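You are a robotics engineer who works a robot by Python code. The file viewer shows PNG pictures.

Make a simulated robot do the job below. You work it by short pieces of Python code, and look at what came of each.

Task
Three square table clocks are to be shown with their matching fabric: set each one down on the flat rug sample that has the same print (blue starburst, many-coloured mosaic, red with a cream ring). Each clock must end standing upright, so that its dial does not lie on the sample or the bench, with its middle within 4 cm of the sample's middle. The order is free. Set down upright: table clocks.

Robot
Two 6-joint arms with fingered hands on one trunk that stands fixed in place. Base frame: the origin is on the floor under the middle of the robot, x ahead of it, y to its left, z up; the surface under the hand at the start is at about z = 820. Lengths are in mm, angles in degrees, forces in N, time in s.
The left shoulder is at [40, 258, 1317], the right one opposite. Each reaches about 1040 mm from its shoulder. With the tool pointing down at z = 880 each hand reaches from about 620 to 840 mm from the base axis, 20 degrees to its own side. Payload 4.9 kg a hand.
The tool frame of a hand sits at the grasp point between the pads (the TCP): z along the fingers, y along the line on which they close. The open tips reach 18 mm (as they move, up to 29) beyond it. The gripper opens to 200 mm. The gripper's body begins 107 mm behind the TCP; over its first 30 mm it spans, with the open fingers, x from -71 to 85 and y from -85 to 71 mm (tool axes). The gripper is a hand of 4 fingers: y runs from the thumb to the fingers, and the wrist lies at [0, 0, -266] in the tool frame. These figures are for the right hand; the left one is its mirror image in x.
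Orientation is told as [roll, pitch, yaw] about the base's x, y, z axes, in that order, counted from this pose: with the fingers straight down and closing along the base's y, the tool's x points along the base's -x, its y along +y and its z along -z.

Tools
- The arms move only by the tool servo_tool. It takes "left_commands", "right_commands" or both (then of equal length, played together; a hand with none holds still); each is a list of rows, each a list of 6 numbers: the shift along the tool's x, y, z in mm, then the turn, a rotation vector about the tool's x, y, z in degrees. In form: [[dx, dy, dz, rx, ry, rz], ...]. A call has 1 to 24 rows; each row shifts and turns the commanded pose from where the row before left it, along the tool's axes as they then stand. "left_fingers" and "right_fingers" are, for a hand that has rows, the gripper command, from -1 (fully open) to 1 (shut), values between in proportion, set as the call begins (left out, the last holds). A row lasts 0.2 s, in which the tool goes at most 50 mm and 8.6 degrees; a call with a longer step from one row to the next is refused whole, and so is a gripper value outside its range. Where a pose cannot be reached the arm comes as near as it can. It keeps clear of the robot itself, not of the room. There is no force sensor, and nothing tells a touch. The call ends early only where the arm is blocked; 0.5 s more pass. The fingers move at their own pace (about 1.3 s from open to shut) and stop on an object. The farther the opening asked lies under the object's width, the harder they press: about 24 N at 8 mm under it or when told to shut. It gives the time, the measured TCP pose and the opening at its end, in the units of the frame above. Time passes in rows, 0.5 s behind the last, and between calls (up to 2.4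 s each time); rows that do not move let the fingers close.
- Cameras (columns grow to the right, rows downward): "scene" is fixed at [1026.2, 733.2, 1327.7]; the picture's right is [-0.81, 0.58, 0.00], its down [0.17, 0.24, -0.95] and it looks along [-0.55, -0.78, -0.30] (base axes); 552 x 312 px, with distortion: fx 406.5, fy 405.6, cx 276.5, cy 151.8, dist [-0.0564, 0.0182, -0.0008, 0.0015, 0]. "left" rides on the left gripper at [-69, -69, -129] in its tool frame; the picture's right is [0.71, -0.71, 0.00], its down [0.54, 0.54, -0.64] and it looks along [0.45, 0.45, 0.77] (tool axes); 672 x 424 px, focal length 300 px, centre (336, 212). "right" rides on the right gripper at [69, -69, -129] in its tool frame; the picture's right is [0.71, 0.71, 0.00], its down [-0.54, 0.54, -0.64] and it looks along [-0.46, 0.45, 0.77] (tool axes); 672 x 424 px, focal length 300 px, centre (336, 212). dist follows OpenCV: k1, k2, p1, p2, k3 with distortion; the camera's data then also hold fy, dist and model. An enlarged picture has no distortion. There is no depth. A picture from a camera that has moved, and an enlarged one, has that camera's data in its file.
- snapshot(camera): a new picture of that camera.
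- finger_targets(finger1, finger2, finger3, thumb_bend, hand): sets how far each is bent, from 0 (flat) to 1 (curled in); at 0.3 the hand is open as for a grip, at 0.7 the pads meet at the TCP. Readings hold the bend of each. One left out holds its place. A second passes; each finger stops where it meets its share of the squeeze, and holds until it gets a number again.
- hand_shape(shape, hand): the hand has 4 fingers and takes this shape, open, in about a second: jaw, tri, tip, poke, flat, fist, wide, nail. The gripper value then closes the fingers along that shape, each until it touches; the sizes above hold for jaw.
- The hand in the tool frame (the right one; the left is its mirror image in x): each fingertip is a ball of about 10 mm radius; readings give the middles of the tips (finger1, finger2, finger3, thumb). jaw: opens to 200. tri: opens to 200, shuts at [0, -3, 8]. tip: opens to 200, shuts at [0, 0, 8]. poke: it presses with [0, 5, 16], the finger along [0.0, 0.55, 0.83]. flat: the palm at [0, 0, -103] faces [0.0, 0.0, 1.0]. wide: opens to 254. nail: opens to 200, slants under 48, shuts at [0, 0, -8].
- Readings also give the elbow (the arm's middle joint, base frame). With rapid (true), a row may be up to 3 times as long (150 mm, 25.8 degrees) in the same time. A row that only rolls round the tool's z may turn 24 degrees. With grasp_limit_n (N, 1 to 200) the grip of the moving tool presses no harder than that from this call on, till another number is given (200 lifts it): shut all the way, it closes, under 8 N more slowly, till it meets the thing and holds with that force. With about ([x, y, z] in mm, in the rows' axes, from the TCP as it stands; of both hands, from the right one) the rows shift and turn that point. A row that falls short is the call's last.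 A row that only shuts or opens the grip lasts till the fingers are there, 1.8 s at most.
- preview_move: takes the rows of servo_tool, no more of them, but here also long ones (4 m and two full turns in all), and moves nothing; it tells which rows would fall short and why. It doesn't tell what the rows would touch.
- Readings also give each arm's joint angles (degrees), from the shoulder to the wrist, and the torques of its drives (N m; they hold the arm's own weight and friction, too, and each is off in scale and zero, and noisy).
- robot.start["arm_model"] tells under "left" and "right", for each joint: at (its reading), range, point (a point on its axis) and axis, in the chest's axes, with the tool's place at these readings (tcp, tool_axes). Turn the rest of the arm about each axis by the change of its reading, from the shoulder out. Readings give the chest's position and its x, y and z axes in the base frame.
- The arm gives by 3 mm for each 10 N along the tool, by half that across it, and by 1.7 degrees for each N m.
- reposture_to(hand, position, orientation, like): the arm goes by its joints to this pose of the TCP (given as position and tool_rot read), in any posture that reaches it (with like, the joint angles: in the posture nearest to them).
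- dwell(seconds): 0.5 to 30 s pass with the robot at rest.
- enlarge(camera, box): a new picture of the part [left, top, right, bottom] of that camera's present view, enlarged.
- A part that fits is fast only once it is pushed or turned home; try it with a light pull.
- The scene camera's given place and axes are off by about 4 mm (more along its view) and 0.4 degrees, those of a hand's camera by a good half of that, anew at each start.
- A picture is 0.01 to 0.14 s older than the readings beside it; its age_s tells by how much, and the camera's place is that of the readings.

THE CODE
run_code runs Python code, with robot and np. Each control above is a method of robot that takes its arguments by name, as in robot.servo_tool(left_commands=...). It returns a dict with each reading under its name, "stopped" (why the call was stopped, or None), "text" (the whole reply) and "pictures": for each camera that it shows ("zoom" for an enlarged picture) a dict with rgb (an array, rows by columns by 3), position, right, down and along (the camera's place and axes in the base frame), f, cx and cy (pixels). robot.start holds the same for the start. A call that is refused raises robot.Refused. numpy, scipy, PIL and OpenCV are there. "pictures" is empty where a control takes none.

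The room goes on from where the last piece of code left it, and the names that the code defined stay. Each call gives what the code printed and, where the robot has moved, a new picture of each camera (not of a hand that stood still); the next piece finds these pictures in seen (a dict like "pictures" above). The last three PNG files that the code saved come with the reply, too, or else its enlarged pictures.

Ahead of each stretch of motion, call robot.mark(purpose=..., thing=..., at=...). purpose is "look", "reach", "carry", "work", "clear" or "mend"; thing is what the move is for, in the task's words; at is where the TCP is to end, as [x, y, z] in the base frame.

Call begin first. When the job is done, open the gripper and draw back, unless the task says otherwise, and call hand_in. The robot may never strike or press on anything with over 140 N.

Request:
begin()

```text
The code runs in /workdir/runs/start0.
t: 0.0
left_position: [443.7, 406.3, 1145.9]
left_tool_rot: [0.0, 0.0, 0.0]
left_finger_gap: 199.7
left_shape: jaw
left_bend: [0.3, 0.3, 0.3, 0.3]
left_fingertips: [[-110.6, 0.4, 8.4], [-0.7, 109.8, 8.2], [110.7, 0.0, 7.5], [0.4, -110.2, 8.4]]
left_joint angles: [-5.8, 132.4, 0.0, 120.4, -75.8, 76.3, -87.0]
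left_joint torques: [13.51, 13.2, 1.14, -6.91, -0.01, -0.32, -0.15]
left_elbow: [98.9, 533.1, 1562.8]
right_position: [493.0, -559.7, 1145.1]
right_tool_rot: [0.0, 0.0, -30.6]
right_finger_gap: 199.9
right_shape: jaw
right_bend: [0.3, 0.3, 0.3, 0.3]
right_fingertips: [[108.2, -0.3, 8.1], [-0.3, 109.3, 7.3], [-108.9, 0.3, 7.8], [-0.2, -110.2, 7.9]]
right_joint angles: [-9.4, 118.9, 0.0, 98.8, 144.3, -91.2, -24.3]
right_joint torques: [13.42, 24.76, -0.31, -7.55, -0.19, -0.08, -0.24]
right_elbow: [102.6, -584.7, 1489.2]
chest position: [-0.2, 0.1, 1316.8]
chest axes: [[1.0, 0.0, 0.0], [0.0, 1.0, 0.0], [0.0, 0.0, 1.0]]
at 0 s; pictures: scene, right, left
```

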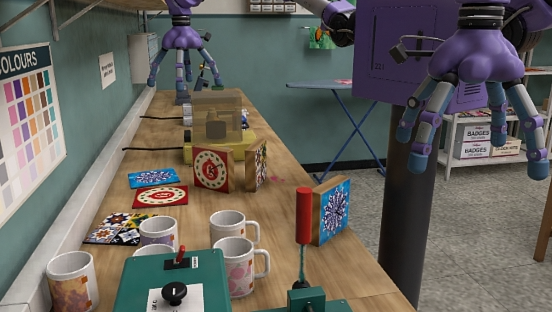

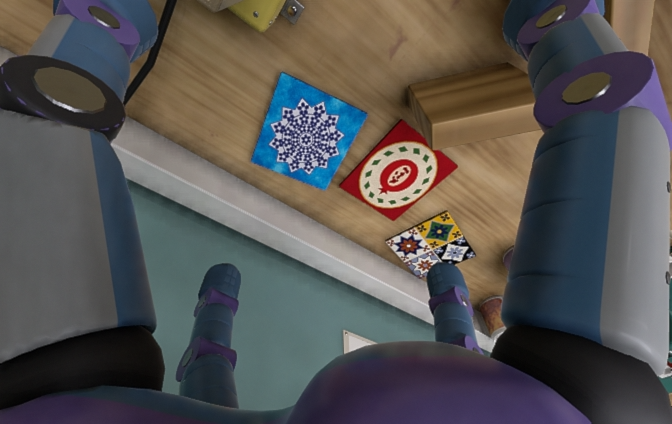

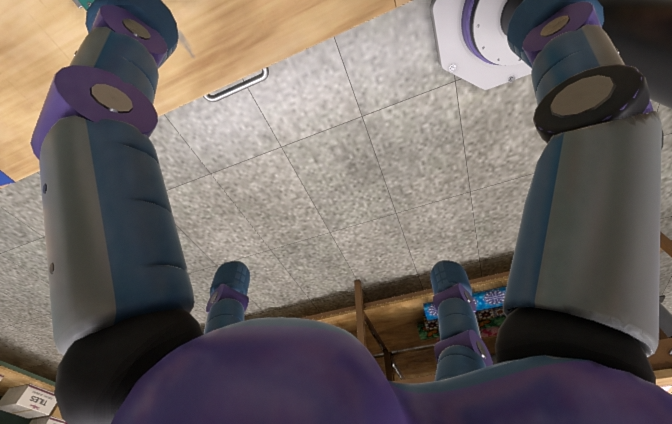

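```python
from PIL import Image
import cv2, json
print(robot.start.keys())
for k,v in robot.start['pictures'].items():
    print(k,{a:b for a,b in v.items() if a!='rgb'})
print(robot.start['arm_model'])
def up(p,name,s=2):
    im=Image.fromarray(p['rgb']); im=im.resize((im.width*s,im.height*s),Image.LANCZOS); im.save(name)
up(robot.start['pictures']['scene'],'sc.png',3)
z1=robot.enlarge(camera='scene',box=[170,125,290,205])['pictures']['zoom']
z2=robot.enlarge(camera='scene',box=[280,165,390,255])['pictures']['zoom']
print({a:b for a,b in z1.items() if a!='rgb'}, z1['rgb'].shape)
Image.fromarray(z1['rgb']).save('z1.png');Image.fromarray(z2['rgb']).save('z2.png')
```

```text
dict_keys(['stopped', 'text', 't', 'left_position', 'left_tool_rot', 'left_finger_gap', 'left_shape', 'left_bend', 'left_fingertips', 'left_joint angles', 'left_joint torques', 'left_elbow', 'right_position', 'right_tool_rot', 'right_finger_gap', 'right_shape', 'right_bend', 'right_fingertips', 'right_joint angles', 'right_joint torques', 'right_elbow', 'chest position', 'chest axes', 'pictures', 'arm_model'])
scene {'position': array([1026.2,  733.2, 1327.7]), 'right': array([-0.815 ,  0.5795,  0.    ]), 'down': array([ 0.1728,  0.243 , -0.9545]), 'along': array([-0.5531, -0.7779, -0.2982]), 'f': 406.5, 'cx': 276.5, 'cy': 151.8, 'fy': 405.6, 'dist': array([-0.0564,  0.0182, -0.0008,  0.0015,  0.    ]), 'model': 'radial', 'age_s': 0.048}
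right {'position': array([ 396.2, -584.7, 1274.6]), 'right': array([-2.482e-01,  9.687e-01, -6.000e-04]), 'down': array([0.7418, 0.1904, 0.6429]), 'along': array([ 0.623 ,  0.1591, -0.7659]), 'f': 299.7, 'cx': 336.0, 'cy': 212.0, 'age_s': 0.043}
left {'position': array([ 513.1,  336.8, 1272.2]), 'right': array([-0.7076, -0.7066,  0.0009]), 'down': array([-0.5403,  0.542 ,  0.6437]), 'along': array([-0.4552,  0.455 , -0.7653]), 'f': 299.7, 'cx': 336.0, 'cy': 212.0, 'age_s': 0.037}
{'left': {'at': [-5.84, 132.43, 0.0, 120.45, -75.78, 76.3, -87.01], 'range': [[-66.0, 170.0], [-23.0, 147.0], [0.0, 0.0], [2.0, 144.0], [-164.0, 164.0], [-164.0, 164.0], [-172.0, 172.0]], 'point': [[40.0, 181.6, 0.0], [40.0, 258.1, 0.0], [47.7, 340.7, 75.1], [98.2, 533.5, 247.1], [221.4, 506.8, 209.9], [444.0, 405.6, 94.2], [444.0, 405.6, 39.2]], 'axis': [[0.0, -1.0, 0.0], [0.9948, 0.0, -0.1018], [0.0, 0.0, 0.0], [-0.0751, 0.6747, -0.7343], [-0.8228, 0.374, 0.4279], [0.0453, 0.8648, 0.5002], [0.0001, 0.0, 1.0]], 'slides': [False, False, False, False, False, False, False], 'tcp': [444.0, 405.6, -171.5], 'tool_axes': [[-1.0, 0.0001, 0.0001], [0.0001, 1.0, 0.0], [-0.0001, 0.0, -1.0]]}, 'right': {'at': [-9.38, 118.92, 0.0, 98.84, 144.34, -91.21, -24.28], 'range': [[-66.0, 170.0], [-23.0, 147.0], [0.0, 0.0], [2.0, 144.0], [-164.0, 164.0], [-164.0, 164.0], [-172.0, 172.0]], 'point': [[40.0, -181.7, 0.0], [40.0, -258.1, 0.0], [48.8, -356.1, 53.4], [101.7, -584.8, 172.7], [231.8, -596.0, 157.5], [492.3, -559.6, 94.1], [492.3, -559.6, 39.1]], 'axis': [[0.0, -1.0, 0.0], [-0.9866, 0.0, 0.1629], [0.0, 0.0, 0.0], [0.1426, 0.4836, 0.8636], [0.9628, 0.1345, -0.2343], [0.4971, -0.7096, -0.4995], [0.0002, -0.0008, -1.0]], 'slides': [False, False, False, False, False, False, False], 'tcp': [492.4, -559.8, -171.6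], 'tool_axes': [[-0.8599, 0.5105, -0.0006], [0.5105, 0.8599, -0.0006], [0.0002, -0.0008, -1.0]]}}
{'position': array([1026.2,  733.2, 1327.7]), 'right': array([-0.815 ,  0.5795,  0.    ]), 'down': array([ 0.1728,  0.243 , -0.9545]), 'along': array([-0.5531, -0.7779, -0.2982]), 'f': 1586.0, 'cx': 458.8, 'cy': 105.1, 'age_s': 0.048} (315, 552, 3)
at 0 s; pictures: sc.png, z1.png, z2.png
```

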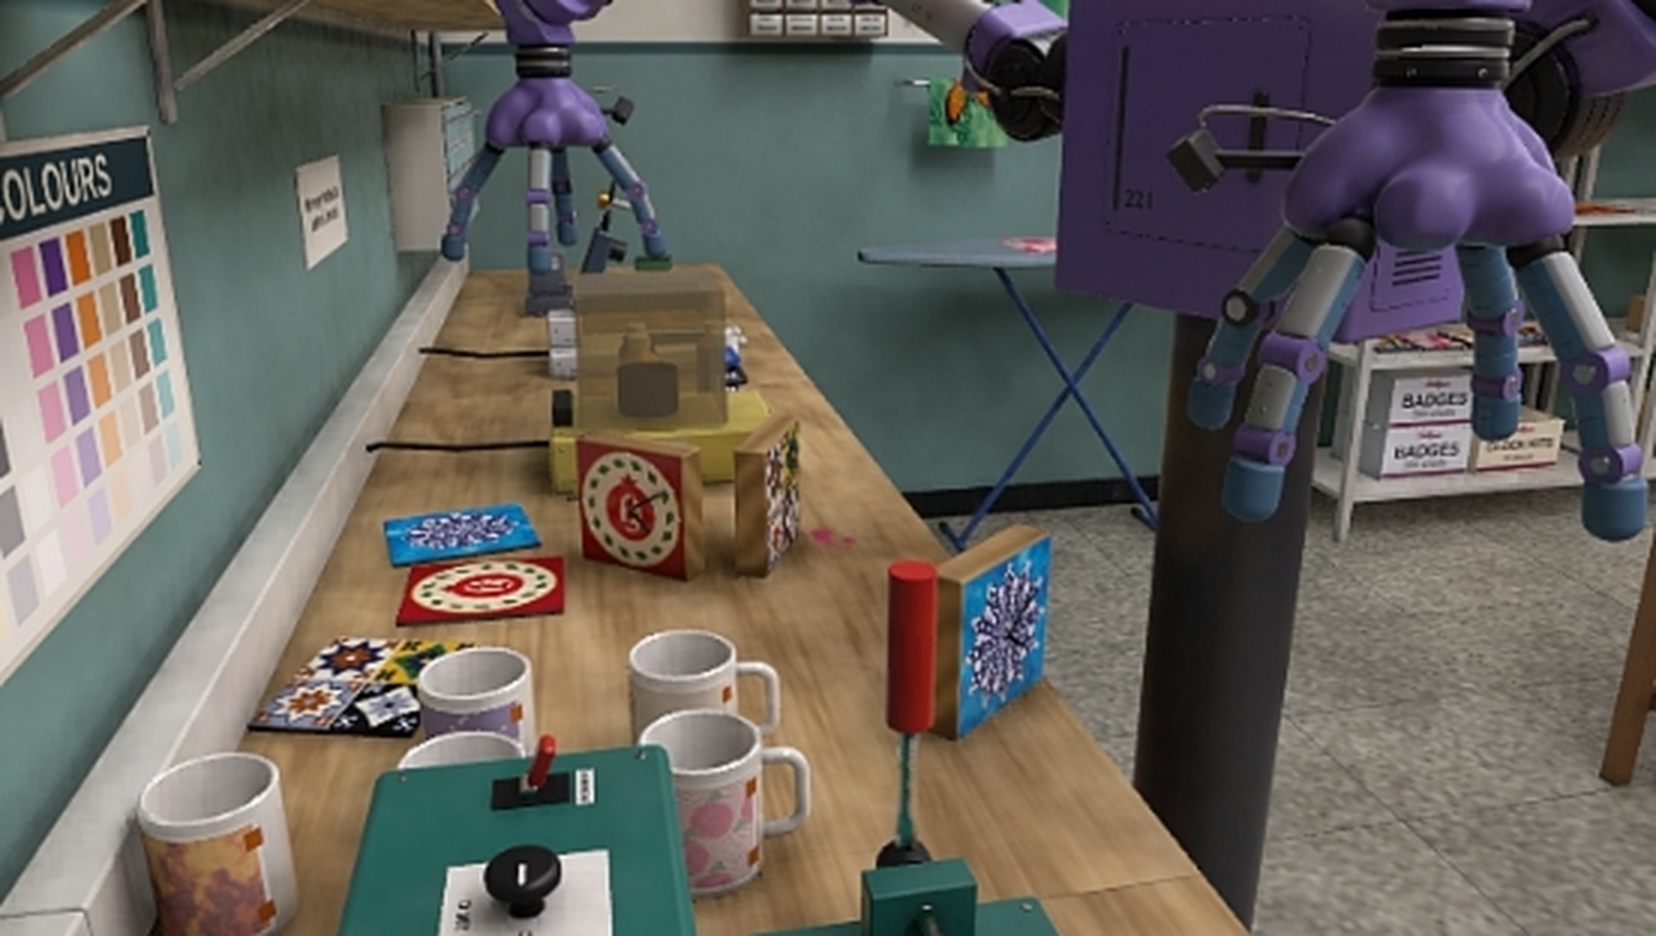

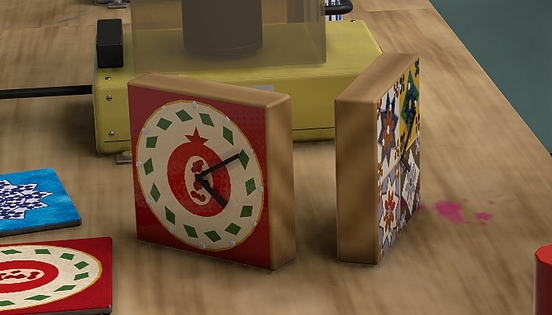

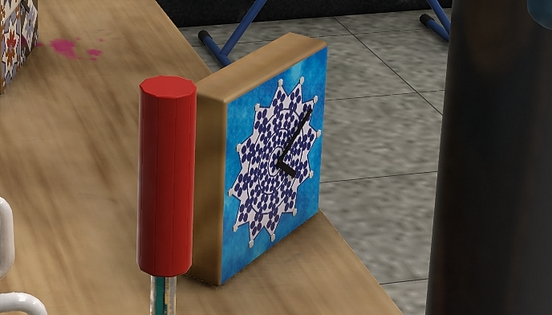

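```python
def zoom(cam,box,name,s=2):
    z=robot.enlarge(camera=cam,box=box)['pictures']['zoom']
    im=Image.fromarray(z['rgb']); im=im.resize((im.width*s,im.height*s),Image.LANCZOS); im.save(name)
    z=dict(z); z['s']=s
    print(name,z['rgb'].shape,z['f'],z['cx'],z['cy'])
    return z
zA=zoom('scene',[180,135,280,200],'zA.png')
zB=zoom('scene',[285,170,375,252],'zB.png')
zC=zoom('scene',[75,160,205,255],'zC.png')
```

```text
zA.png (315, 552, 3) 1954.1 500.6 81.1
zB.png (315, 552, 3) 1543.6 71.7 -69.4
zC.png (315, 552, 3) 1315.9 724.5 -26.9
at 0 s; pictures: zA.png, zB.png, zC.png
```

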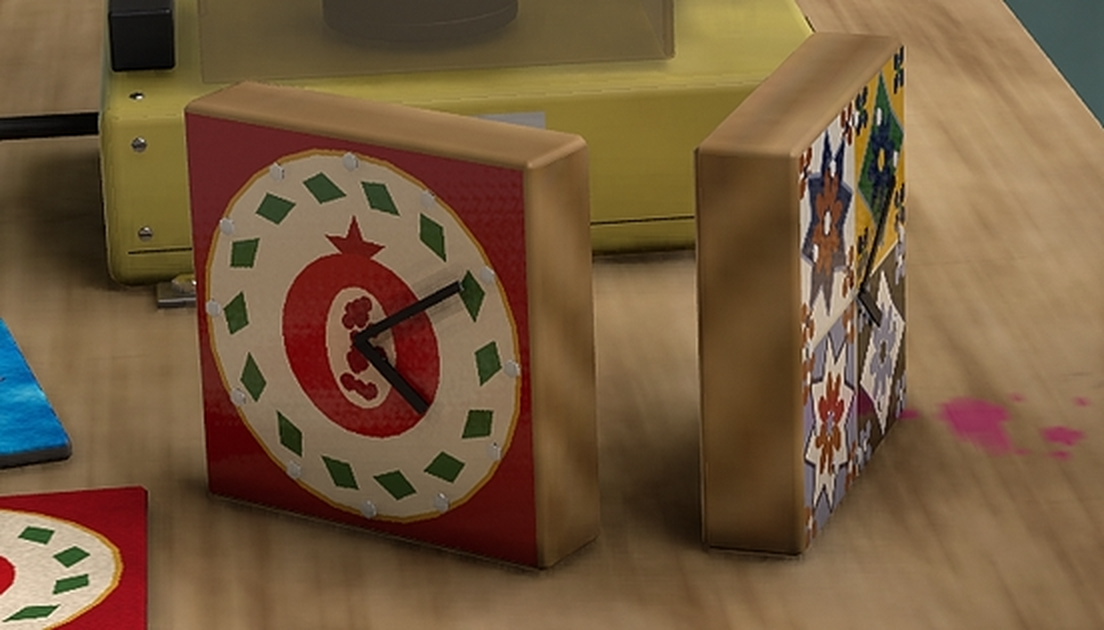

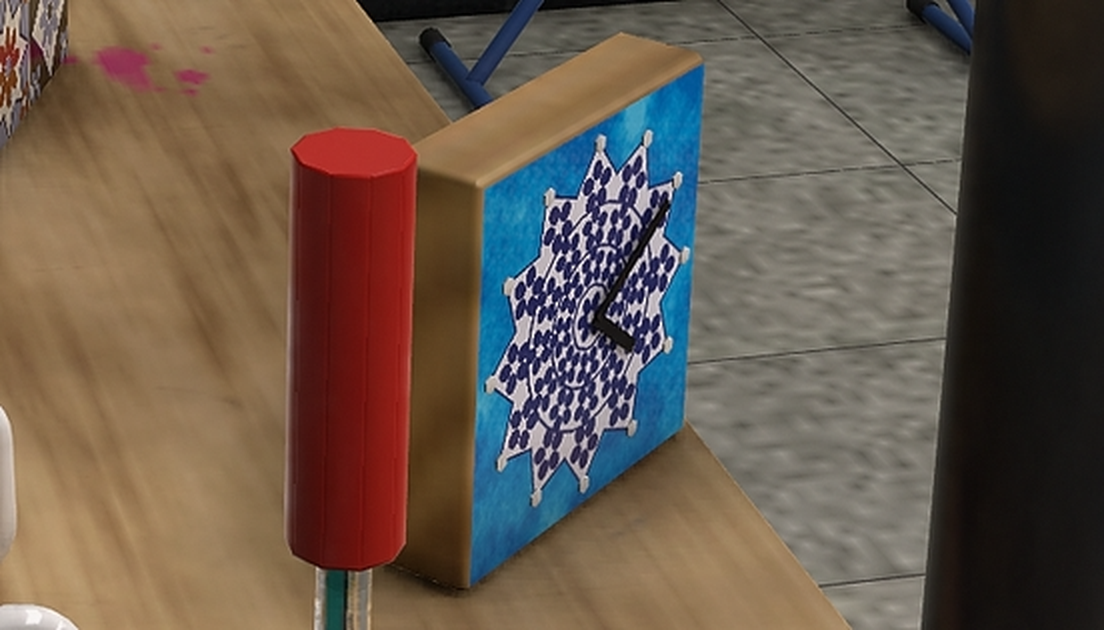

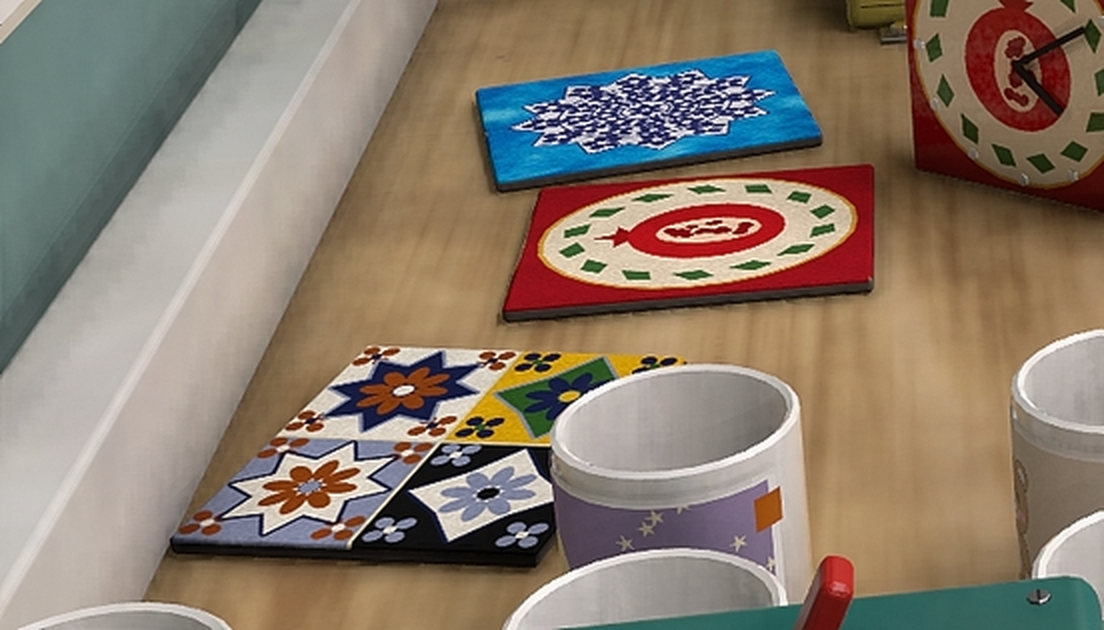

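```python
zD=zoom('right',[240,55,490,290],'zD.png')
zE=zoom('right',[380,0,672,190],'zE.png')
up(robot.start['pictures']['right'],'r.png',2)
```

```text
zD.png (424, 672, 3) 540.7 283.7 283.3
zE.png (424, 672, 3) 668.7 -77.8 473.1
at 0 s; pictures: zD.png, zE.png, r.png
```

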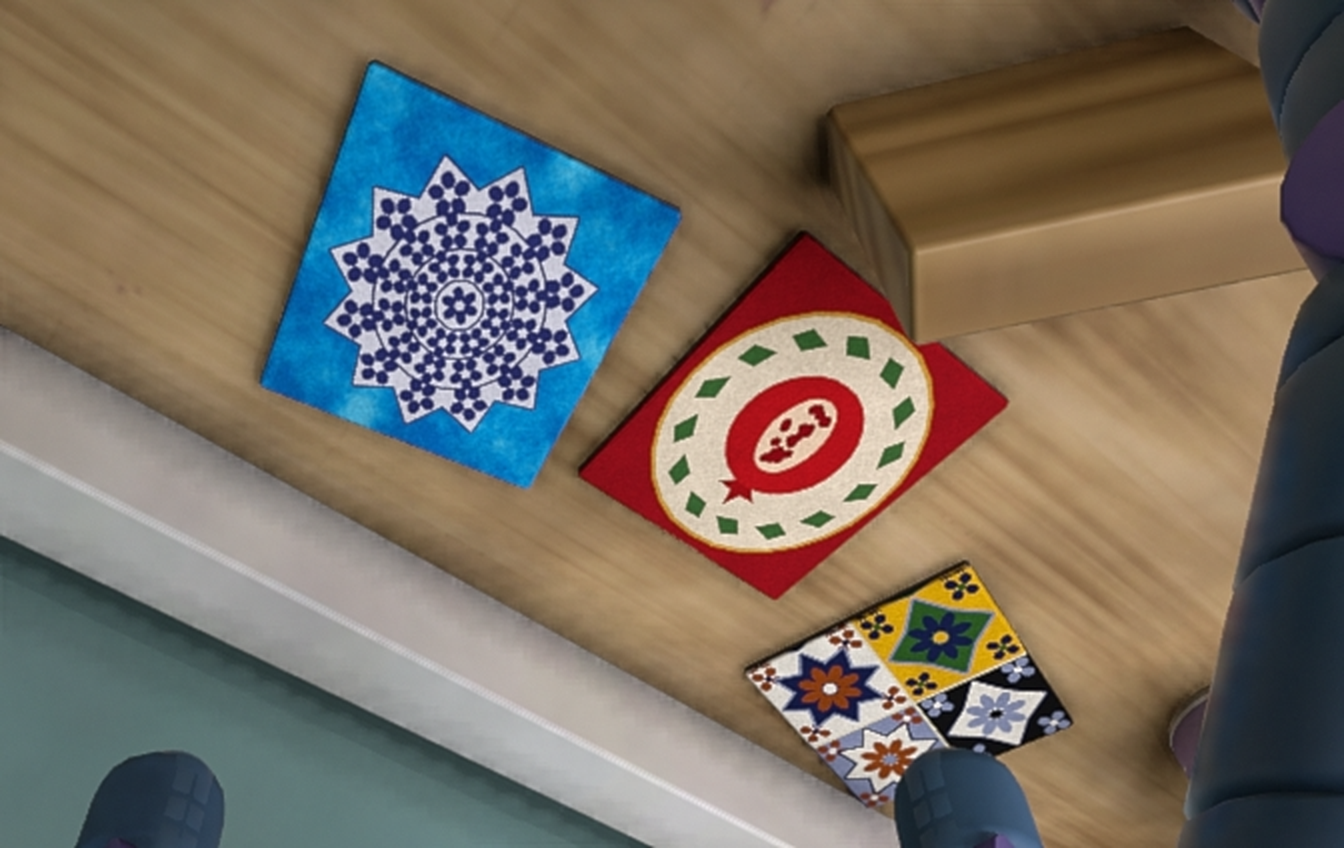

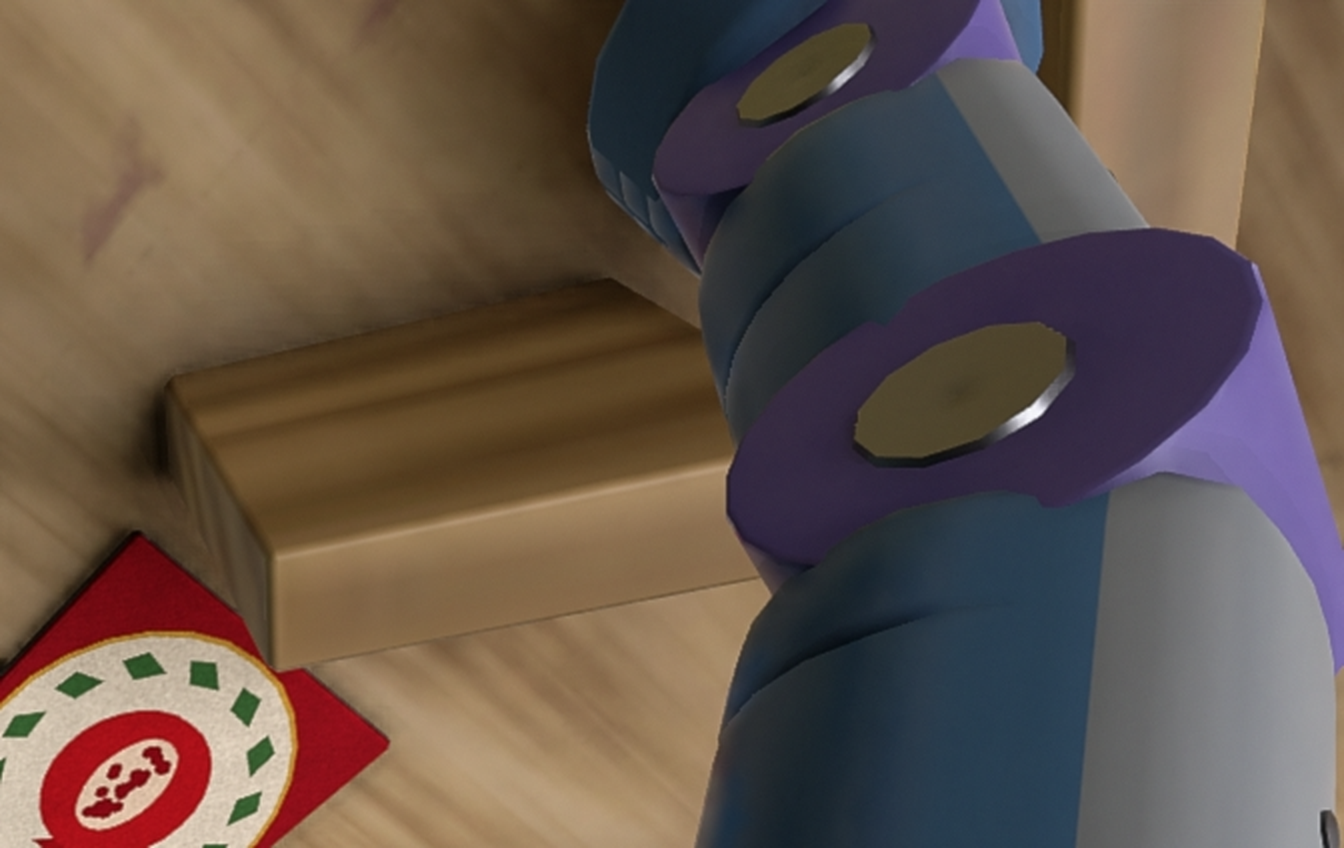

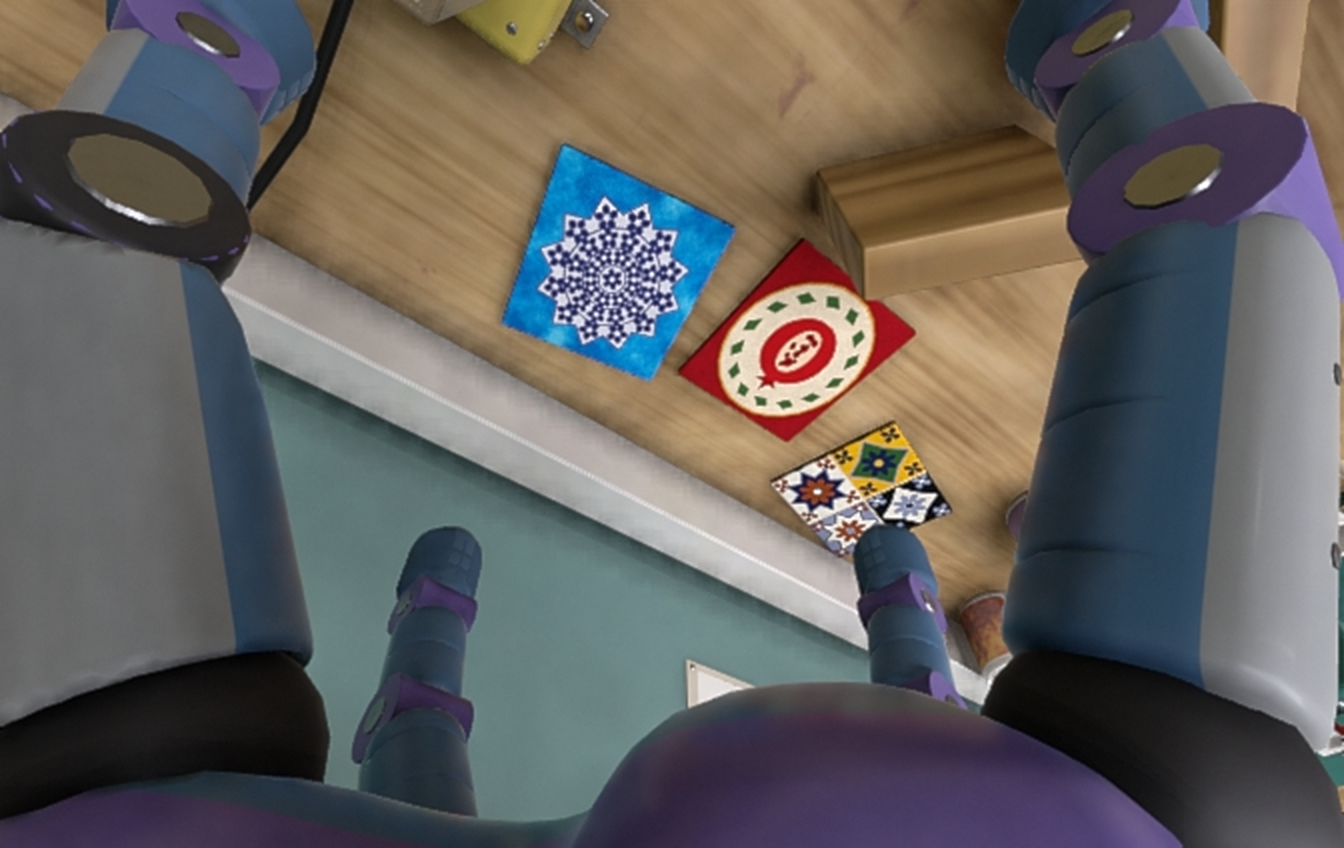

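```python
def ray(z,u,v):
    s=z.get('s',1)
    d=np.array(z['along'])+np.array(z['right'])*((u/s-z['cx'])/z['f'])+np.array(z['down'])*((v/s-z['cy'])/z.get('fy',z['f']))
    return np.array(z['position'],float), d/np.linalg.norm(d)
def tri(*rs):
    A=np.zeros((3,3));b=np.zeros(3)
    for o,d in rs:
        M=np.eye(3)-np.outer(d,d);A+=M;b+=M@o
    p=np.linalg.solve(A,b)
    return p,[round(float(np.linalg.norm(np.cross(p-o,d))),1) for o,d in rs]
def onz(z,u,v,h):
    o,d=ray(z,u,v); return o+d*(h-o[2])/d[2]
def proj(z,p):
    s=z.get('s',1)
    q=np.array(p)-z['position']; w=q@z['along']
    return np.array([(z['cx']+z['f']*(q@z['right'])/w)*s,(z['cy']+z.get('fy',z['f'])*(q@z['down'])/w)*s])
np.set_printoptions(precision=1,suppress=True)
prs={'blue':[((476,90),(261,384)),((778,51),(372,61)),((822,138),(681,211)),((497,184),(528,488)),((648,111),(458,305))],
'red':[((541,188),(579,471)),((873,165),(805,233)),((873,281),(1008,402)),((503,311),(775,598))],
'mos':[((366,346),(746,672)),((404,390),(829,689)),((488,493),(996,713)),((308,487),(889,760)),((569,397),(941,637))]}
for k,l in prs.items():
    for a,b in l:
        print(k,*tri(ray(zC,*a),ray(zD,*b)))
print('red clock top corner', tri(ray(zA,185,103),ray(zE,275,670)), tri(ray(zA,240,82),ray(zE,274,556)))
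for n,pts,z in [('red',[(210,494),(541,570),(598,540)],zA),('mos',[(703,548),(803,555),(905,420)],zA),('blue',[(398,570),(468,590),(686,428)],zB)]:
    for p in pts: print(n,onz(z,*p,820))
print(onz(zE,170,380,820),onz(zE,612,279,820))
```

```text
blue [ 682.9 -658.9  830.6] [1.6, 1.6]
blue [ 527.  -627.   829.9] [3.3, 3.3]
blue [ 555.8 -493.   826.6] [2.3, 2.3]
blue [ 711.8 -523.8  828.3] [1.7, 1.7]
blue [ 618.9 -576.2  830.4] [3.2, 3.2]
red [ 695.8 -501.9  829.3] [0.6, 0.6]
red [ 551.2 -438.9  828.3] [2.3, 2.3]
red [ 606.4 -311.9  826.5] [2.0, 2.0]
red [ 752.3 -374.8  827.5] [0.9, 0.9]
mos [ 810.7 -370.5  828.5] [0.4, 0.4]
mos [ 809.7 -318.1  829.5] [1.5, 1.5]
mos [ 805.9 -211.2  828.7] [0.6, 0.6]
mos [ 861.2 -255.6  829.3] [1.0, 1.0]
mos [ 755.6 -273.   828.8] [1.0, 1.0]
red clock top corner (array([ 530. , -433.6,  961.5]), [2.1, 2.1]) (array([ 502.8, -447.8,  960.7]), [1.1, 1.1])
red [ 526.3 -437.6  820. ]
red [ 465.8 -314.3  820. ]
red [ 438.1 -325.4  820. ]
mos [ 413.1 -299.4  820. ]
mos [ 389.3 -275.2  820. ]
mos [ 292.9 -357.8  820. ]
blue [456.4  71.5 820. ]
blue [446.3  93.5 820. ]
blue [313.5  56.1 820. ]
[ 505.  -447.1  820. ] [ 442.4 -325.4  820. ]
at 0 s; pictures: none, as the robot has not moved
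```

```python
for H in (960,962):
  for n,pts,z in [('red',[(185,103),(240,82),(585,137),(527,167)],zA),('mos',[(696,150),(797,156),(904,38),(815,33)],zA),('blue',[(479,184),(703,57),(622,33)],zB)]:
    print(H,n,[onz(z,*p,H)[:2] for p in pts])
for n,pts,z in [('red',[(210,494),(541,570),(598,540)],zA),('mos',[(703,548),(803,555),(905,420)],zA),('blue',[(398,570),(468,590),(686,428)],zB)]:
    print(n,[onz(z,*p,822)[:2] for p in pts])
zF=zoom('scene',[30,190,300,312],'zF.png')
zG=zoom('scene',[240,170,440,312],'zG.png')
zH=zoom('scene',[100,0,330,170],'zH.png')
```

```text
960 red [array([ 526.6, -436.5]), array([ 501.1, -449. ]), array([ 437.7, -325.9]), array([ 468.6, -308.2])]
960 mos [array([ 415.9, -293. ]), array([ 393.1, -268.9]), array([ 287.2, -365. ]), array([ 309.2, -388.7])]
960 blue [array([450.1,  96.2]), array([319.1,  59.3]), array([325.1,  27.2])]
962 red [array([ 529.3, -430.1]), array([ 503.9, -442.5]), array([ 440.9, -320.1]), array([ 471.6, -302.6])]
962 mos [array([ 419.2, -287.4]), array([ 396.6, -263.4]), array([ 291.3, -359. ]), array([ 313.1, -382.6])]
962 blue [array([453.2,  99.7]), array([322.9,  63. ]), array([328.9,  31. ])]
red [array([ 528.2, -433. ]), array([ 468. , -310.2]), array([ 440.4, -321.3])]
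mos [array([ 415.6, -295.3]), array([ 391.9, -271.3]), array([ 295.8, -353.5])]
blue [array([458.6,  74.1]), array([448.6,  96.1]), array([316.3,  58.7])]
zF.png (315, 552, 3) 808.2 505.0 -18.0
zG.png (315, 552, 3) 881.7 136.0 -39.7
zH.png (315, 552, 3) 737.6 390.3 280.8
at 0 s; pictures: zF.png, zG.png, zH.png
```

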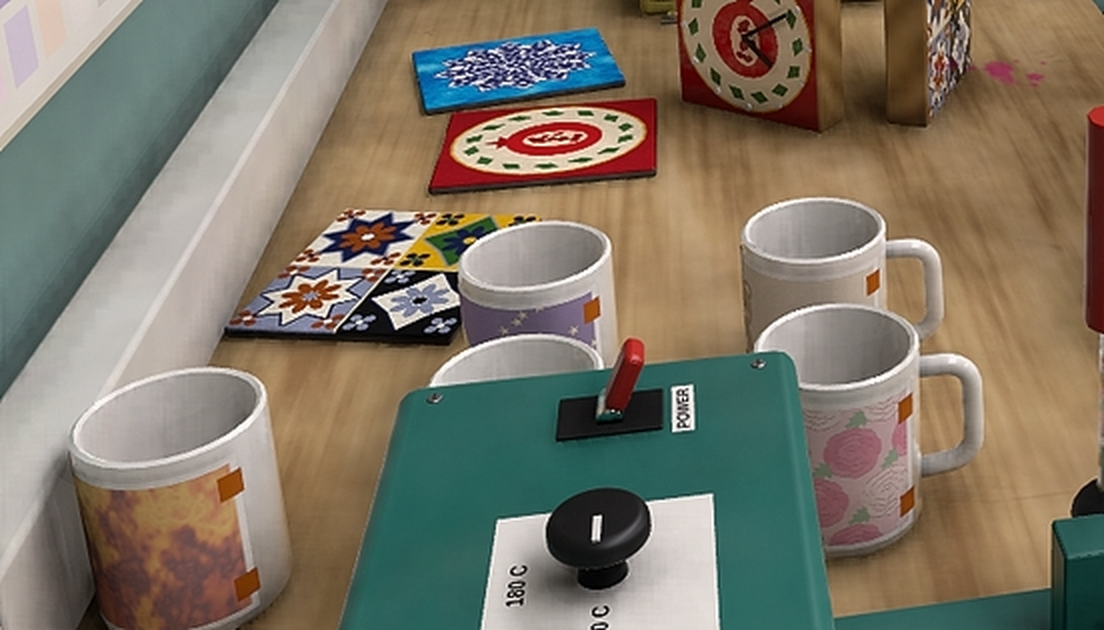

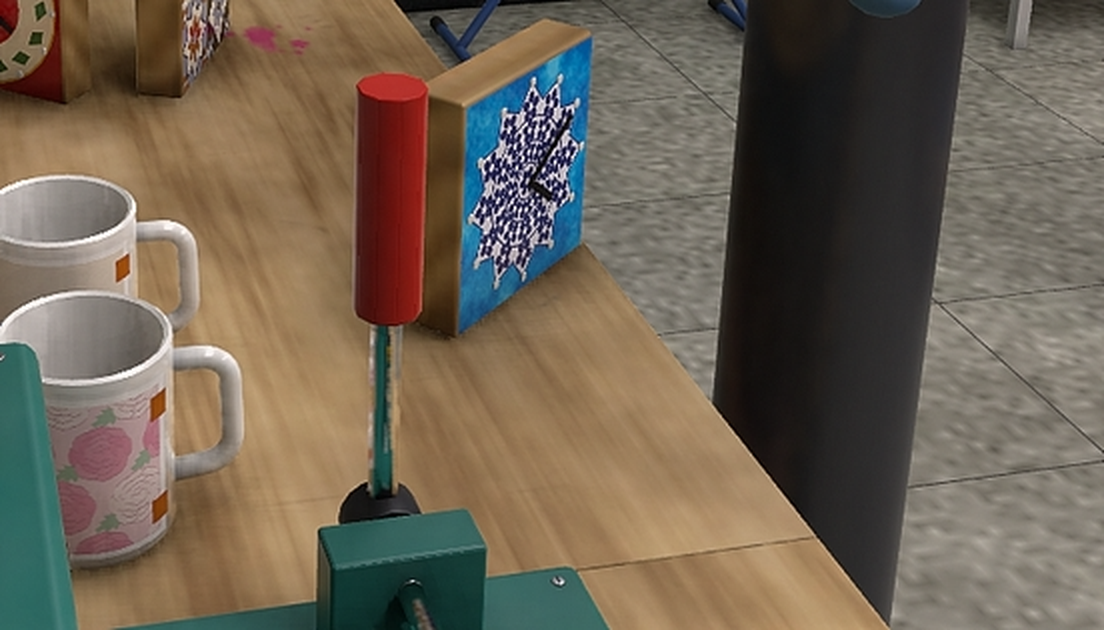

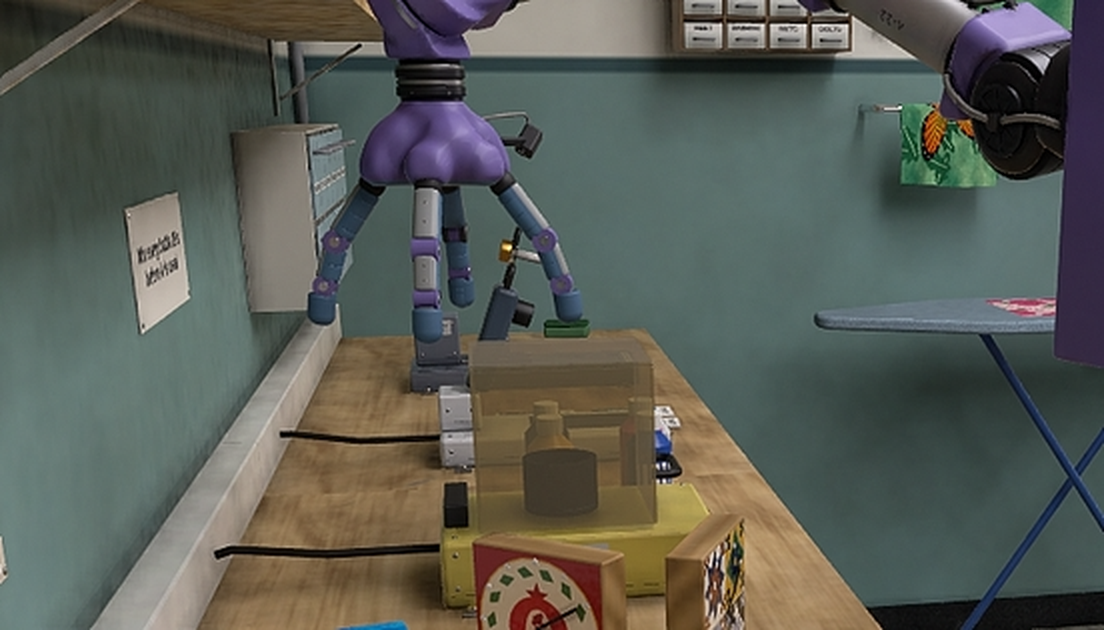

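```python
print('edge',onz(zG,590,245,821),onz(zG,885,625,821),onz(zH,645,330,821))
print('trunk foot',onz(zF,390,0,821),onz(zF,215,350,821))
rp=dict(robot.start['pictures']['right']);rp['s']=2
print('trunk foot r',onz(rp,255,235,821),onz(rp,850,562,821))
print('mugs',[onz(zF,*p,916) for p in [(536,256),(813,230),(836,345),(515,365),(168,417)]])
print('mug bottom pink',onz(zF,860,555,821), 'rim width', onz(zF,755,345,916),onz(zF,918,345,916))
print('yellow corner',onz(rp,525,62,821), onz(zA,112,282,821), onz(zA,695,252,821))
print('yellow corner tri', tri(ray(rp,585,20),ray(zA,185,290)))
o,d=ray(zH,472,365)
for t in (1400,1450,1500,1550,1600): print(t,o+d*t, ray(zH,653,360)[0]+ray(zH,653,360)[1]*t)
o,d=ray(zG,392,88)
for t in (600,650,700,750,800,850): print('lever',t,o+d*t)
print('lever px width', (427-357)/2/zG['f'])
for p in [(265,40),(385,40),(370,0)]:
    o,d=ray(zH,*p); print([o+d*t for t in (1200,1600,2000,2400)])
```

```text
edge [311.5  60.8 821. ] [453.9 375.7 821. ] [ -699.8 -2236.1   821. ]
trunk foot [ 650.9 -844.6  821. ] [ 919.3 -234.6  821. ]
trunk foot r [ 659.4 -854.   821. ] [ 924.7 -224.6  821. ]
mugs [array([778.7, -57.6, 916. ]), array([641.6,   2. , 916. ]), array([692., 117., 916.]), array([825.6,  44.4, 916. ]), array([967.9,  -3.1, 916. ])]
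mug bottom pink [701.8 151.6 821. ] rim width [724.2  94.2 916. ] [659.5 140.2 916. ]
yellow corner [ 488.9 -660.7  821. ] [ 465.5 -663.   821. ] [ 258.1 -561.1  821. ]
yellow corner tri (array([ 453.6, -624.8,  826.3]), [2.2, 2.2])
1400 [ 475.  -532.6 1095.3] [ 326.6 -457.1 1095.8]
1450 [ 455.3 -577.8 1087. ] [ 301.6 -499.6 1087.6]
1500 [ 435.6 -623.  1078.7] [ 276.6 -542.1 1079.3]
1550 [ 415.9 -668.2 1070.5] [ 251.6 -584.6 1071. ]
1600 [ 396.3 -713.4 1062.2] [ 226.6 -627.1 1062.7]
lever 600 [ 673.3  306.9 1096. ]
lever 650 [ 643.9  271.3 1076.7]
lever 700 [ 614.5  235.8 1057.4]
lever 750 [ 585.1  200.3 1038.1]
lever 800 [ 555.7  164.7 1018.7]
lever 850 [526.3 129.2 999.4]
lever px width 0.03969604173755245
[array([ 672.3, -412.7, 1369.9]), array([ 554.3, -794.6, 1384. ]), array([  436.4, -1176.6,  1398.1]), array([  318.4, -1558.5,  1412.1])]
[array([ 592.2, -384.8, 1370.8]), array([ 447.6, -757.4, 1385.2]), array([  302.9, -1130.1,  1399.5]), array([  158.3, -1502.7,  1413.9])]
[array([ 600.7, -386.6, 1398.4]), array([ 458.8, -759.9, 1422. ]), array([  317. , -1133.1,  1445.6]), array([  175.2, -1506.4,  1469.2])]
at 0 s; pictures: none, as the robot has not moved
```

```python
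from scipy.spatial.transform import Rotation as Rot, Slerp
from scipy.optimize import least_squares
AM=robot.start['arm_model']; CH=np.array(robot.start['chest position'])
R0=np.diag([-1.,1.,-1.])
def rpy2R(r): return Rot.from_euler('xyz',r,degrees=True).as_matrix()@R0
def R2rpy(R): return Rot.from_matrix(R@R0.T).as_euler('xyz',degrees=True)
def rod(a,t):
    K=np.array([[0,-a[2],a[1]],[a[2],0,-a[0]],[-a[1],a[0],0]]); return np.eye(3)+np.sin(t)*K+(1-np.cos(t))*K@K
def fk(q,h='right',full=False):
    m=AM[h]; R=np.eye(3); t=np.zeros(3); pts=[]
    for i in range(7):
        a=np.array(m['axis'][i]); p=np.array(m['point'][i])
        pts.append(R@p+t+CH)
        if np.linalg.norm(a)<0.5: continue
        Ri=rod(a/np.linalg.norm(a),np.radians(q[i]-m['at'][i]))
        t=R@(p-Ri@p)+t; R=R@Ri
    P=R@np.array(m['tcp'])+t+CH; RR=R@np.array(m['tool_axes']).T
    return (P,RR,pts) if full else (P,RR)
print(fk(AM['right']['at']), rpy2R([0,0,-30.6]))
idx=[0,1,3,4,5,6]
def ik(P,R,q0,h='right'):
    rg=np.array(AM[h]['range'])[idx]
    def f(x):
        q=np.zeros(7);q[idx]=x; p,r=fk(q,h)
        return np.r_[p-P,Rot.from_matrix(r@R.T).as_rotvec()*300]
    s=least_squares(f,np.clip(np.array(q0)[idx],rg[:,0]+.01,rg[:,1]-.01),bounds=(rg[:,0],rg[:,1]),max_nfev=60)
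    q=np.zeros(7);q[idx]=s.x
    return q,np.linalg.norm(s.fun)
def allik(P,R,h='right',n=25):
    rng=np.random.default_rng(0); rg=np.array(AM[h]['range']); out=[]
    for i in range(n):
        q,e=ik(P,R,rng.uniform(rg[:,0],rg[:,1]),h)
        if e<1 and not any(np.abs(q-o).max()<3 for o in out): out.append(q)
    return out
pl={'redC':(484.5,-377,935),'mosC':(353,-326,935),'bluC':(389,63,935),'redS':(651.5,-407,941),'bluS':(619,-576,941),'mosS':(800,-265,941)}
for k,p in pl.items():
    print(k)
    for q in allik(np.array(p),rpy2R([0,0,-30])): print('   ',q,fk(q,full=True)[2][3])
```

```text
(array([ 492.2, -559.7, 1145.2]), array([[-0.9,  0.5,  0. ],
       [ 0.5,  0.9, -0. ],
       [-0. , -0. , -1. ]])) [[-0.9  0.5  0. ]
 [ 0.5  0.9  0. ]
 [ 0.   0.  -1. ]]
redC
mosC
    [-33.4 138.    0.  137.6 -98.9  39.4 172. ] [ 219.9 -507.6 1530.4]
    [  -7.3   42.     0.   137.6  119.8 -161.    45.3] [  37.2 -507.7 1037.5]
bluC
redS
    [ 37.8  17.9   0.   78.4 126.2 158.8  46.5] [ 283.3 -372.6 1056.2]
    [  37.8   17.9    0.    78.4   85.3 -158.8    5.6] [ 283.3 -372.6 1056.2]
bluS
    [ 37.2  36.    0.   69.9 154.1 142.6  51.7] [ 248.3 -477.4 1096. ]
    [-58.7 144.    0.   69.9 -39.1  57.1  89.2] [ 314.8 -477.4 1445.7]
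    [  37.2   36.     0.    69.9   85.8 -142.6  -16.6] [ 248.3 -477.4 1096. ]
mosS
    [ 69.5   0.5   0.   23.7 142.5 114.1  81.8] [ 400.9 -261.4 1217. ]
    [  69.5    0.5    0.    23.7   37.9 -114.1  -22.8] [ 400.9 -261.5 1216.9]
at 0 s; pictures: none, as the robot has not moved
```

```python
def Rg(phi,a,cam=-1):
    p,a=np.radians(phi),np.radians(a)
    z=np.array([np.sin(a)*np.cos(p),np.sin(a)*np.sin(p),-np.cos(a)])
    x=cam*np.array([np.cos(a)*np.cos(p),np.cos(a)*np.sin(p),np.sin(a)])
    return np.c_[x,np.cross(z,x),z]
def pose(c,phi,a,cam=-1,dz=17):
    R=Rg(phi,a,cam); return np.array(c,float)-dz*R[:,2],R
RG=np.array(AM['right']['range'])
def marg(q): return np.minimum(q-RG[:,0],RG[:,1]-q)[idx]
def sol(P,R):
    best=None
    for q0 in ([20,10,0,100,80,-120,0],[0,0,0,125,80,-120,90],[0,0,0,125,0,-60,-90],[0,0,0,125,150,-60,0]):
        q,e=ik(P,R,q0)
        if q[5]<0 and q[1]<90 and (best is None or e<best[1]-.1): best=(q,e)
        if best and best[1]<.5: break
    return best
def show(n,c,phi,a,cam=-1):
    P,R=pose(c,phi,a,cam); s=sol(P,R)
    if s is None: print(n,phi,a,'none'); return
    q,e=s; pts=fk(q,full=True)[2]
    print(n,phi,a,'err %.1f'%e,q,'m %.0f'%marg(q).min(),'elb',pts[3].round(),'wr',pts[5].round())
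for a in (0,10,15,20,25,30,40): show('mosC',(353,-326,932),-48,a)
for a in (10,20,30): show('mosC',(353,-326,932),132,a,1)
for a in (10,20,30):
    for ph in (-45,-24,0): show('mosS',(808,-265,938),ph,a)
for a in (10,20,30,40): show('redC',(484.5,-377,932),25.7,a)
for a in (20,30):
    for ph in (-24,0,26,60): show('redS',(651.5,-407,938),ph,a)
for a in (50,55,60,65,70): show('bluC',(389,63,932),105.8,a)
for ph in (-25,-45,-70,-114): show('bluS',(619,-576,938),ph,60)
```

```text
mosC -48 0 err 0.0 [  -5.7   44.     0.   138.3  125.2 -163.3   67.6] m 1 elb [  46. -517. 1046.] wr [ 353. -326. 1215.]
mosC -48 10 err 10.2 [ -10.6   39.1    0.   144.   110.  -164.    63.5] m 0 elb [  19. -493. 1026.] wr [ 318. -302. 1209.]
mosC -48 15 err 23.0 [ -12.    33.4    0.   144.    99.9 -164.    56.8] m 0 elb [   7. -464. 1005.] wr [ 314. -297. 1198.]
mosC -48 20 err 21.1 [ -11.2   -7.     0.   144.    49.3 -164.    15.8] m 0 elb [   0. -213.  947.] wr [ 314. -249. 1191.]
mosC -48 25 err 28.3 [ -14.7  -23.     0.   144.     7.2 -130.9  -21.9] m 0 elb [ -16. -112.  976.] wr [ 307. -230. 1180.]
mosC -48 30 err 36.7 [ -17.4  -23.     0.   144.     1.4 -121.3  -26.7] m 0 elb [ -32. -112.  979.] wr [ 300. -230. 1167.]
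mosC -48 40 err 57.0 [-25.3 -23.    0.  144.   -9.3 -99.2 -34.4] m 0 elb [ -78. -112.  992.] wr [ 277. -230. 1133.]
mosC 132 10 err 0.0 [  -3.7   51.3    0.   131.5  127.3 -147.5   55.6] m 12 elb [  57. -549. 1082.] wr [ 386. -362. 1210.]
mosC 132 20 err 0.0 [  -1.4   51.9    0.   124.   137.3 -147.8   53.3] m 16 elb [  67. -552. 1086.] wr [ 418. -398. 1198.]
mosC 132 30 err 0.0 [   1.2   49.3    0.   116.   151.6 -156.8   58.1] m 7 elb [  78. -541. 1074.] wr [ 448. -431. 1177.]
mosS -45 10 err 0.0 [  59.8   -2.3    0.    43.4   31.6 -118.6   -4.4] m 21 elb [ 379. -243. 1158.] wr [ 773. -230. 1216.]
mosS -24 10 err 0.0 [  57.1   -1.1    0.    48.4   35.4 -118.8  -25.8] m 22 elb [ 371. -251. 1142.] wr [ 763. -245. 1216.]
mosS 0 10 err 0.0 [  56.1    0.6    0.    50.2   40.6 -118.8  -50.2] m 24 elb [ 368. -262. 1136.] wr [ 759. -265. 1216.]
mosS -45 20 err 0.0 [  51.7   -5.7    0.    56.1   19.9 -115.5   -6.2] m 17 elb [ 352. -221. 1113.] wr [ 740. -197. 1204.]
mosS -24 20 err 0.0 [  47.6   -3.2    0.    63.6   26.7 -113.9  -28.8] m 20 elb [ 337. -237. 1090.] wr [ 720. -226. 1204.]
mosS 0 20 err 0.0 [  46.1    0.7    0.    66.5   37.8 -113.1  -53.1] m 24 elb [ 331. -263. 1081.] wr [ 711. -265. 1204.]
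mosS -45 30 err 0.0 [  45.1   -9.3    0.    64.3    5.4 -108.2   -9.8] m 14 elb [ 324. -198. 1080.] wr [ 708. -165. 1183.]
mosS -24 30 err 0.0 [  39.6   -5.6    0.    74.2   15.6 -104.6  -33.7] m 17 elb [ 302. -221. 1052.] wr [ 679. -208. 1183.]
mosS 0 30 err 0.0 [  37.6    0.8    0.    77.9   33.1 -103.2  -57.9] m 24 elb [ 293. -263. 1041.] wr [ 667. -265. 1183.]
redC 25.7 10 err 0.0 [   4.5   45.6    0.   121.   101.4 -133.2  -42.5] m 23 elb [  93. -524. 1059.] wr [ 440. -398. 1210.]
redC 25.7 20 err 0.0 [-11.9  75.    0.  125.9  91.3 -82.  -57.1] m 18 elb [  52. -618. 1215.] wr [ 397. -419. 1198.]
redC 25.7 30 none
redC 25.7 40 none
redS -24 20 err 0.0 [  24.3   19.     0.    99.9   60.9 -133.8  -16.6] m 30 elb [ 215. -380. 1009.] wr [ 563. -368. 1204.]
redS 0 20 err 0.0 [  22.9   26.1    0.    99.6   71.6 -126.8  -40.7] m 37 elb [ 200. -422. 1021.] wr [ 555. -407. 1204.]
redS 26 20 err 0.0 [  24.2   31.     0.    94.9   83.4 -124.2  -67.2] m 40 elb [ 201. -450. 1039.] wr [ 565. -449. 1204.]
redS 60 20 err 0.0 [  31.1   31.     0.    83.3   97.  -133.4  -98.1] m 31 elb [ 233. -450. 1060.] wr [ 603. -491. 1204.]
redS -24 30 err 0.0 [  17.    18.8    0.   107.5   47.4 -119.5  -24. ] m 36 elb [ 175. -378.  989.] wr [ 522. -350. 1183.]
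redS 0 30 err 0.0 [  14.3   31.2    0.   107.1   64.5 -108.1  -46.6] m 37 elb [ 150. -451. 1016.] wr [ 510. -407. 1183.]
redS 26 30 err 0.0 [  15.7   39.     0.   100.2   82.7 -102.5  -75.5] m 44 elb [ 150. -493. 1047.] wr [ 524. -469. 1183.]
redS 60 30 err 0.0 [  26.5   36.9    0.    83.3  102.3 -118.7 -107.6] m 45 elb [ 203. -482. 1064.] wr [ 581. -530. 1183.]
bluC 105.8 50 err 34.9 [  -1.6  -23.     0.   113.8  108.2 -164.  -103.4] m 0 elb [  63. -112.  973.] wr [ 444. -163. 1083.]
bluC 105.8 55 err 21.0 [  -1.   -20.6    0.   112.7  115.  -164.  -100.4] m 0 elb [  67. -127.  967.] wr [ 448. -170. 1076.]
bluC 105.8 60 err 6.3 [  -0.3  -18.4    0.   111.1  121.2 -164.   -98.1] m 0 elb [  71. -140.  962.] wr [ 454. -176. 1068.]
bluC 105.8 65 err 0.0 [  -0.1  -15.7    0.   109.   122.1 -157.3 -103. ] m 7 elb [  72. -157.  957.] wr [ 459. -184. 1051.]
bluC 105.8 70 err 0.0 [  -0.4  -12.9    0.   106.4  122.3 -149.3 -109.9] m 10 elb [  70. -175.  953.] wr [ 461. -193. 1029.]
bluS -25 60 err 0.0 [-17.1  60.4   0.  113.2  18.  -57.6  -6.1] m 31 elb [  17. -583. 1131.] wr [ 397. -473. 1079.]
bluS -45 60 err 0.0 [ -2.6  33.5   0.  110.8   8.7 -83.7  -6.9] m 33 elb [  59. -464. 1004.] wr [ 446. -403. 1079.]
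bluS -70 60 err 0.0 [  12.7   14.5    0.    97.8   -8.3 -103.4    5.9] m 37 elb [ 151. -351.  971.] wr [ 535. -346. 1079.]
bluS -114 60 err 0.0 [  44.4    8.3    0.    50.6   -0.3 -139.7   58.7] m 24 elb [ 321. -312. 1076.] wr [ 719. -352. 1079.]
at 0 s; pictures: none, as the robot has not moved
```

```python
M=AM['right']; AX=np.array(M['axis']); PT=np.array(M['point']); AT=np.array(M['at'])
def jac(q):
    R=np.eye(3); t=np.zeros(3); ps=[];as_=[]
    for i in range(7):
        if i==2: continue
        a=AX[i]/np.linalg.norm(AX[i]); p=PT[i]
        ps.append(R@p+t+CH); as_.append(R@a)
        Ri=rod(a,np.radians(q[i]-AT[i])); t=R@(p-Ri@p)+t; R=R@Ri
    P=R@np.array(M['tcp'])+t+CH; RR=R@np.array(M['tool_axes']).T
    J=np.array([np.r_[np.cross(a,P-p),a*300] for a,p in zip(as_,ps)]).T
    return P,RR,J,ps,as_
def ikn(P,R,q0,it=30):
    q=np.array(q0,float)
    for k in range(it):
        p,r,J,_,_=jac(q); E=R@r.T
        e=np.r_[P-p,Rot.from_matrix(E).as_rotvec()*300]
        if np.linalg.norm(e)<0.05: break
        d=np.degrees(np.linalg.solve(J.T@J+4*np.eye(6),J.T@e)); d*=min(1,15/np.abs(d).max()); q[idx]+=d
    return q,np.linalg.norm(e)
def bend(P,R):
    W=P-266*R[:,2]; q=np.array([20,20,0,100,0,0,0.])
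    for k in range(30):
        _,_,_,ps,a=jac(q); e=W-ps[4]
        if np.linalg.norm(e)<.1: break
        J=np.array([np.cross(a[i],ps[4]-ps[i]) for i in range(3)]).T
        d=np.degrees(np.linalg.solve(J.T@J+4*np.eye(3),J.T@e)); d*=min(1,15/np.abs(d).max()); q[[0,1,3]]+=d
    if np.linalg.norm(e)>1: return 999
    return np.degrees(np.arccos(a[3]@-R[:,2]))
print(bend(*pose((353,-326,932),-48,0)), bend(*pose((353,-326,932),132,20)))
for a in (15,25):
  for z in (970,1100):
    print('tilt',a,'z',z)
    for xy in [(353,-326),(420,-320),(420,-240),(500,-320),(500,-220),(580,-300),(660,-290),(740,-275),(808,-265)]:
        print('  ',xy,[round(bend(*pose((*xy,z),ph,a))) for ph in (132,100,66,30,0,-30)])
```

```text
62.0905377459386 67.41510137299181
tilt 15 z 970
   (353, -326) [68, 999, 999, 999, 999, 63]
   (420, -320) [48, 68, 94, 102, 71, 51]
   (420, -240) [37, 48, 57, 54, 54, 67]
   (500, -320) [44, 55, 66, 68, 60, 54]
   (500, -220) [39, 46, 52, 54, 57, 63]
   (580, -300) [46, 53, 60, 62, 60, 58]
   (660, -290) [54, 58, 63, 66, 65, 64]
   (740, -275) [68, 68, 70, 72, 73, 72]
   (808, -265) [999, 999, 81, 81, 82, 81]
tilt 15 z 1100
   (353, -326) [56, 999, 999, 999, 999, 46]
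   (420, -320) [36, 55, 81, 999, 55, 29]
   (420, -240) [23, 34, 41, 32, 30, 50]
   (500, -320) [31, 42, 52, 52, 42, 35]
   (500, -220) [25, 32, 36, 35, 38, 46]
   (580, -300) [34, 40, 46, 47, 44, 43]
   (660, -290) [43, 46, 50, 52, 52, 51]
   (740, -275) [58, 57, 59, 61, 61, 60]
   (808, -265) [999, 999, 71, 71, 71, 71]
tilt 25 z 970
   (353, -326) [66, 999, 999, 999, 999, 63]
   (420, -320) [49, 81, 999, 999, 999, 62]
   (420, -240) [40, 63, 90, 82, 68, 999]
   (500, -320) [44, 63, 87, 97, 75, 64]
   (500, -220) [40, 54, 67, 66, 69, 87]
   (580, -300) [46, 57, 72, 77, 70, 68]
   (660, -290) [54, 60, 70, 75, 74, 73]
   (740, -275) [999, 69, 75, 80, 80, 79]
   (808, -265) [999, 999, 83, 86, 87, 86]
tilt 25 z 1100
   (353, -326) [57, 999, 999, 999, 999, 34]
   (420, -320) [39, 72, 999, 999, 999, 36]
   (420, -240) [30, 53, 81, 68, 44, 999]
   (500, -320) [33, 51, 75, 85, 57, 43]
   (500, -220) [28, 42, 53, 47, 49, 73]
   (580, -300) [34, 46, 59, 61, 53, 51]
   (660, -290) [43, 49, 58, 61, 59, 58]
   (740, -275) [999, 59, 64, 67, 67, 66]
   (808, -265) [999, 999, 73, 75, 75, 75]
at 0 s; pictures: none, as the robot has not moved
```

```python
def plane(z,a,b):
    o,d1=ray(z,*a);_,d2=ray(z,*b); n=np.cross(d1,d2); n/=np.linalg.norm(n); return n,n@o
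def line2(p1,p2,y):
    A=np.array([p1[0],p2[0],[0,1,0]]); return np.linalg.solve(A,[p1[1],p2[1],y])
NN=np.array([.911,-.412,0]); SS=np.array([.412,.911,0])
for nm,a,b in [('front top',((230,285),(860,620)),((338,0),(100,385))),('wall',((255,362),(865,648)),((278,0),(0,400)))]:
    for y in (-700,-300):
        p=line2(plane(rp,*a),plane(zF,*b),y); print(nm,p,p@NN)
zI=zoom('scene',[0,0,170,100],'zI.png')
```

```text
front top [ 694.9 -700.   920.1] 921.4454113310973
front top [ 868.5 -300.   927.5] 914.8001286513025
wall [ 741.  -700.   927.5] 963.415111243674
wall [ 938.9 -300.   899.5] 978.9671008641247
zI.png (315, 552, 3) 1223.5 866.8 471.5
at 0 s; pictures: zI.png
```

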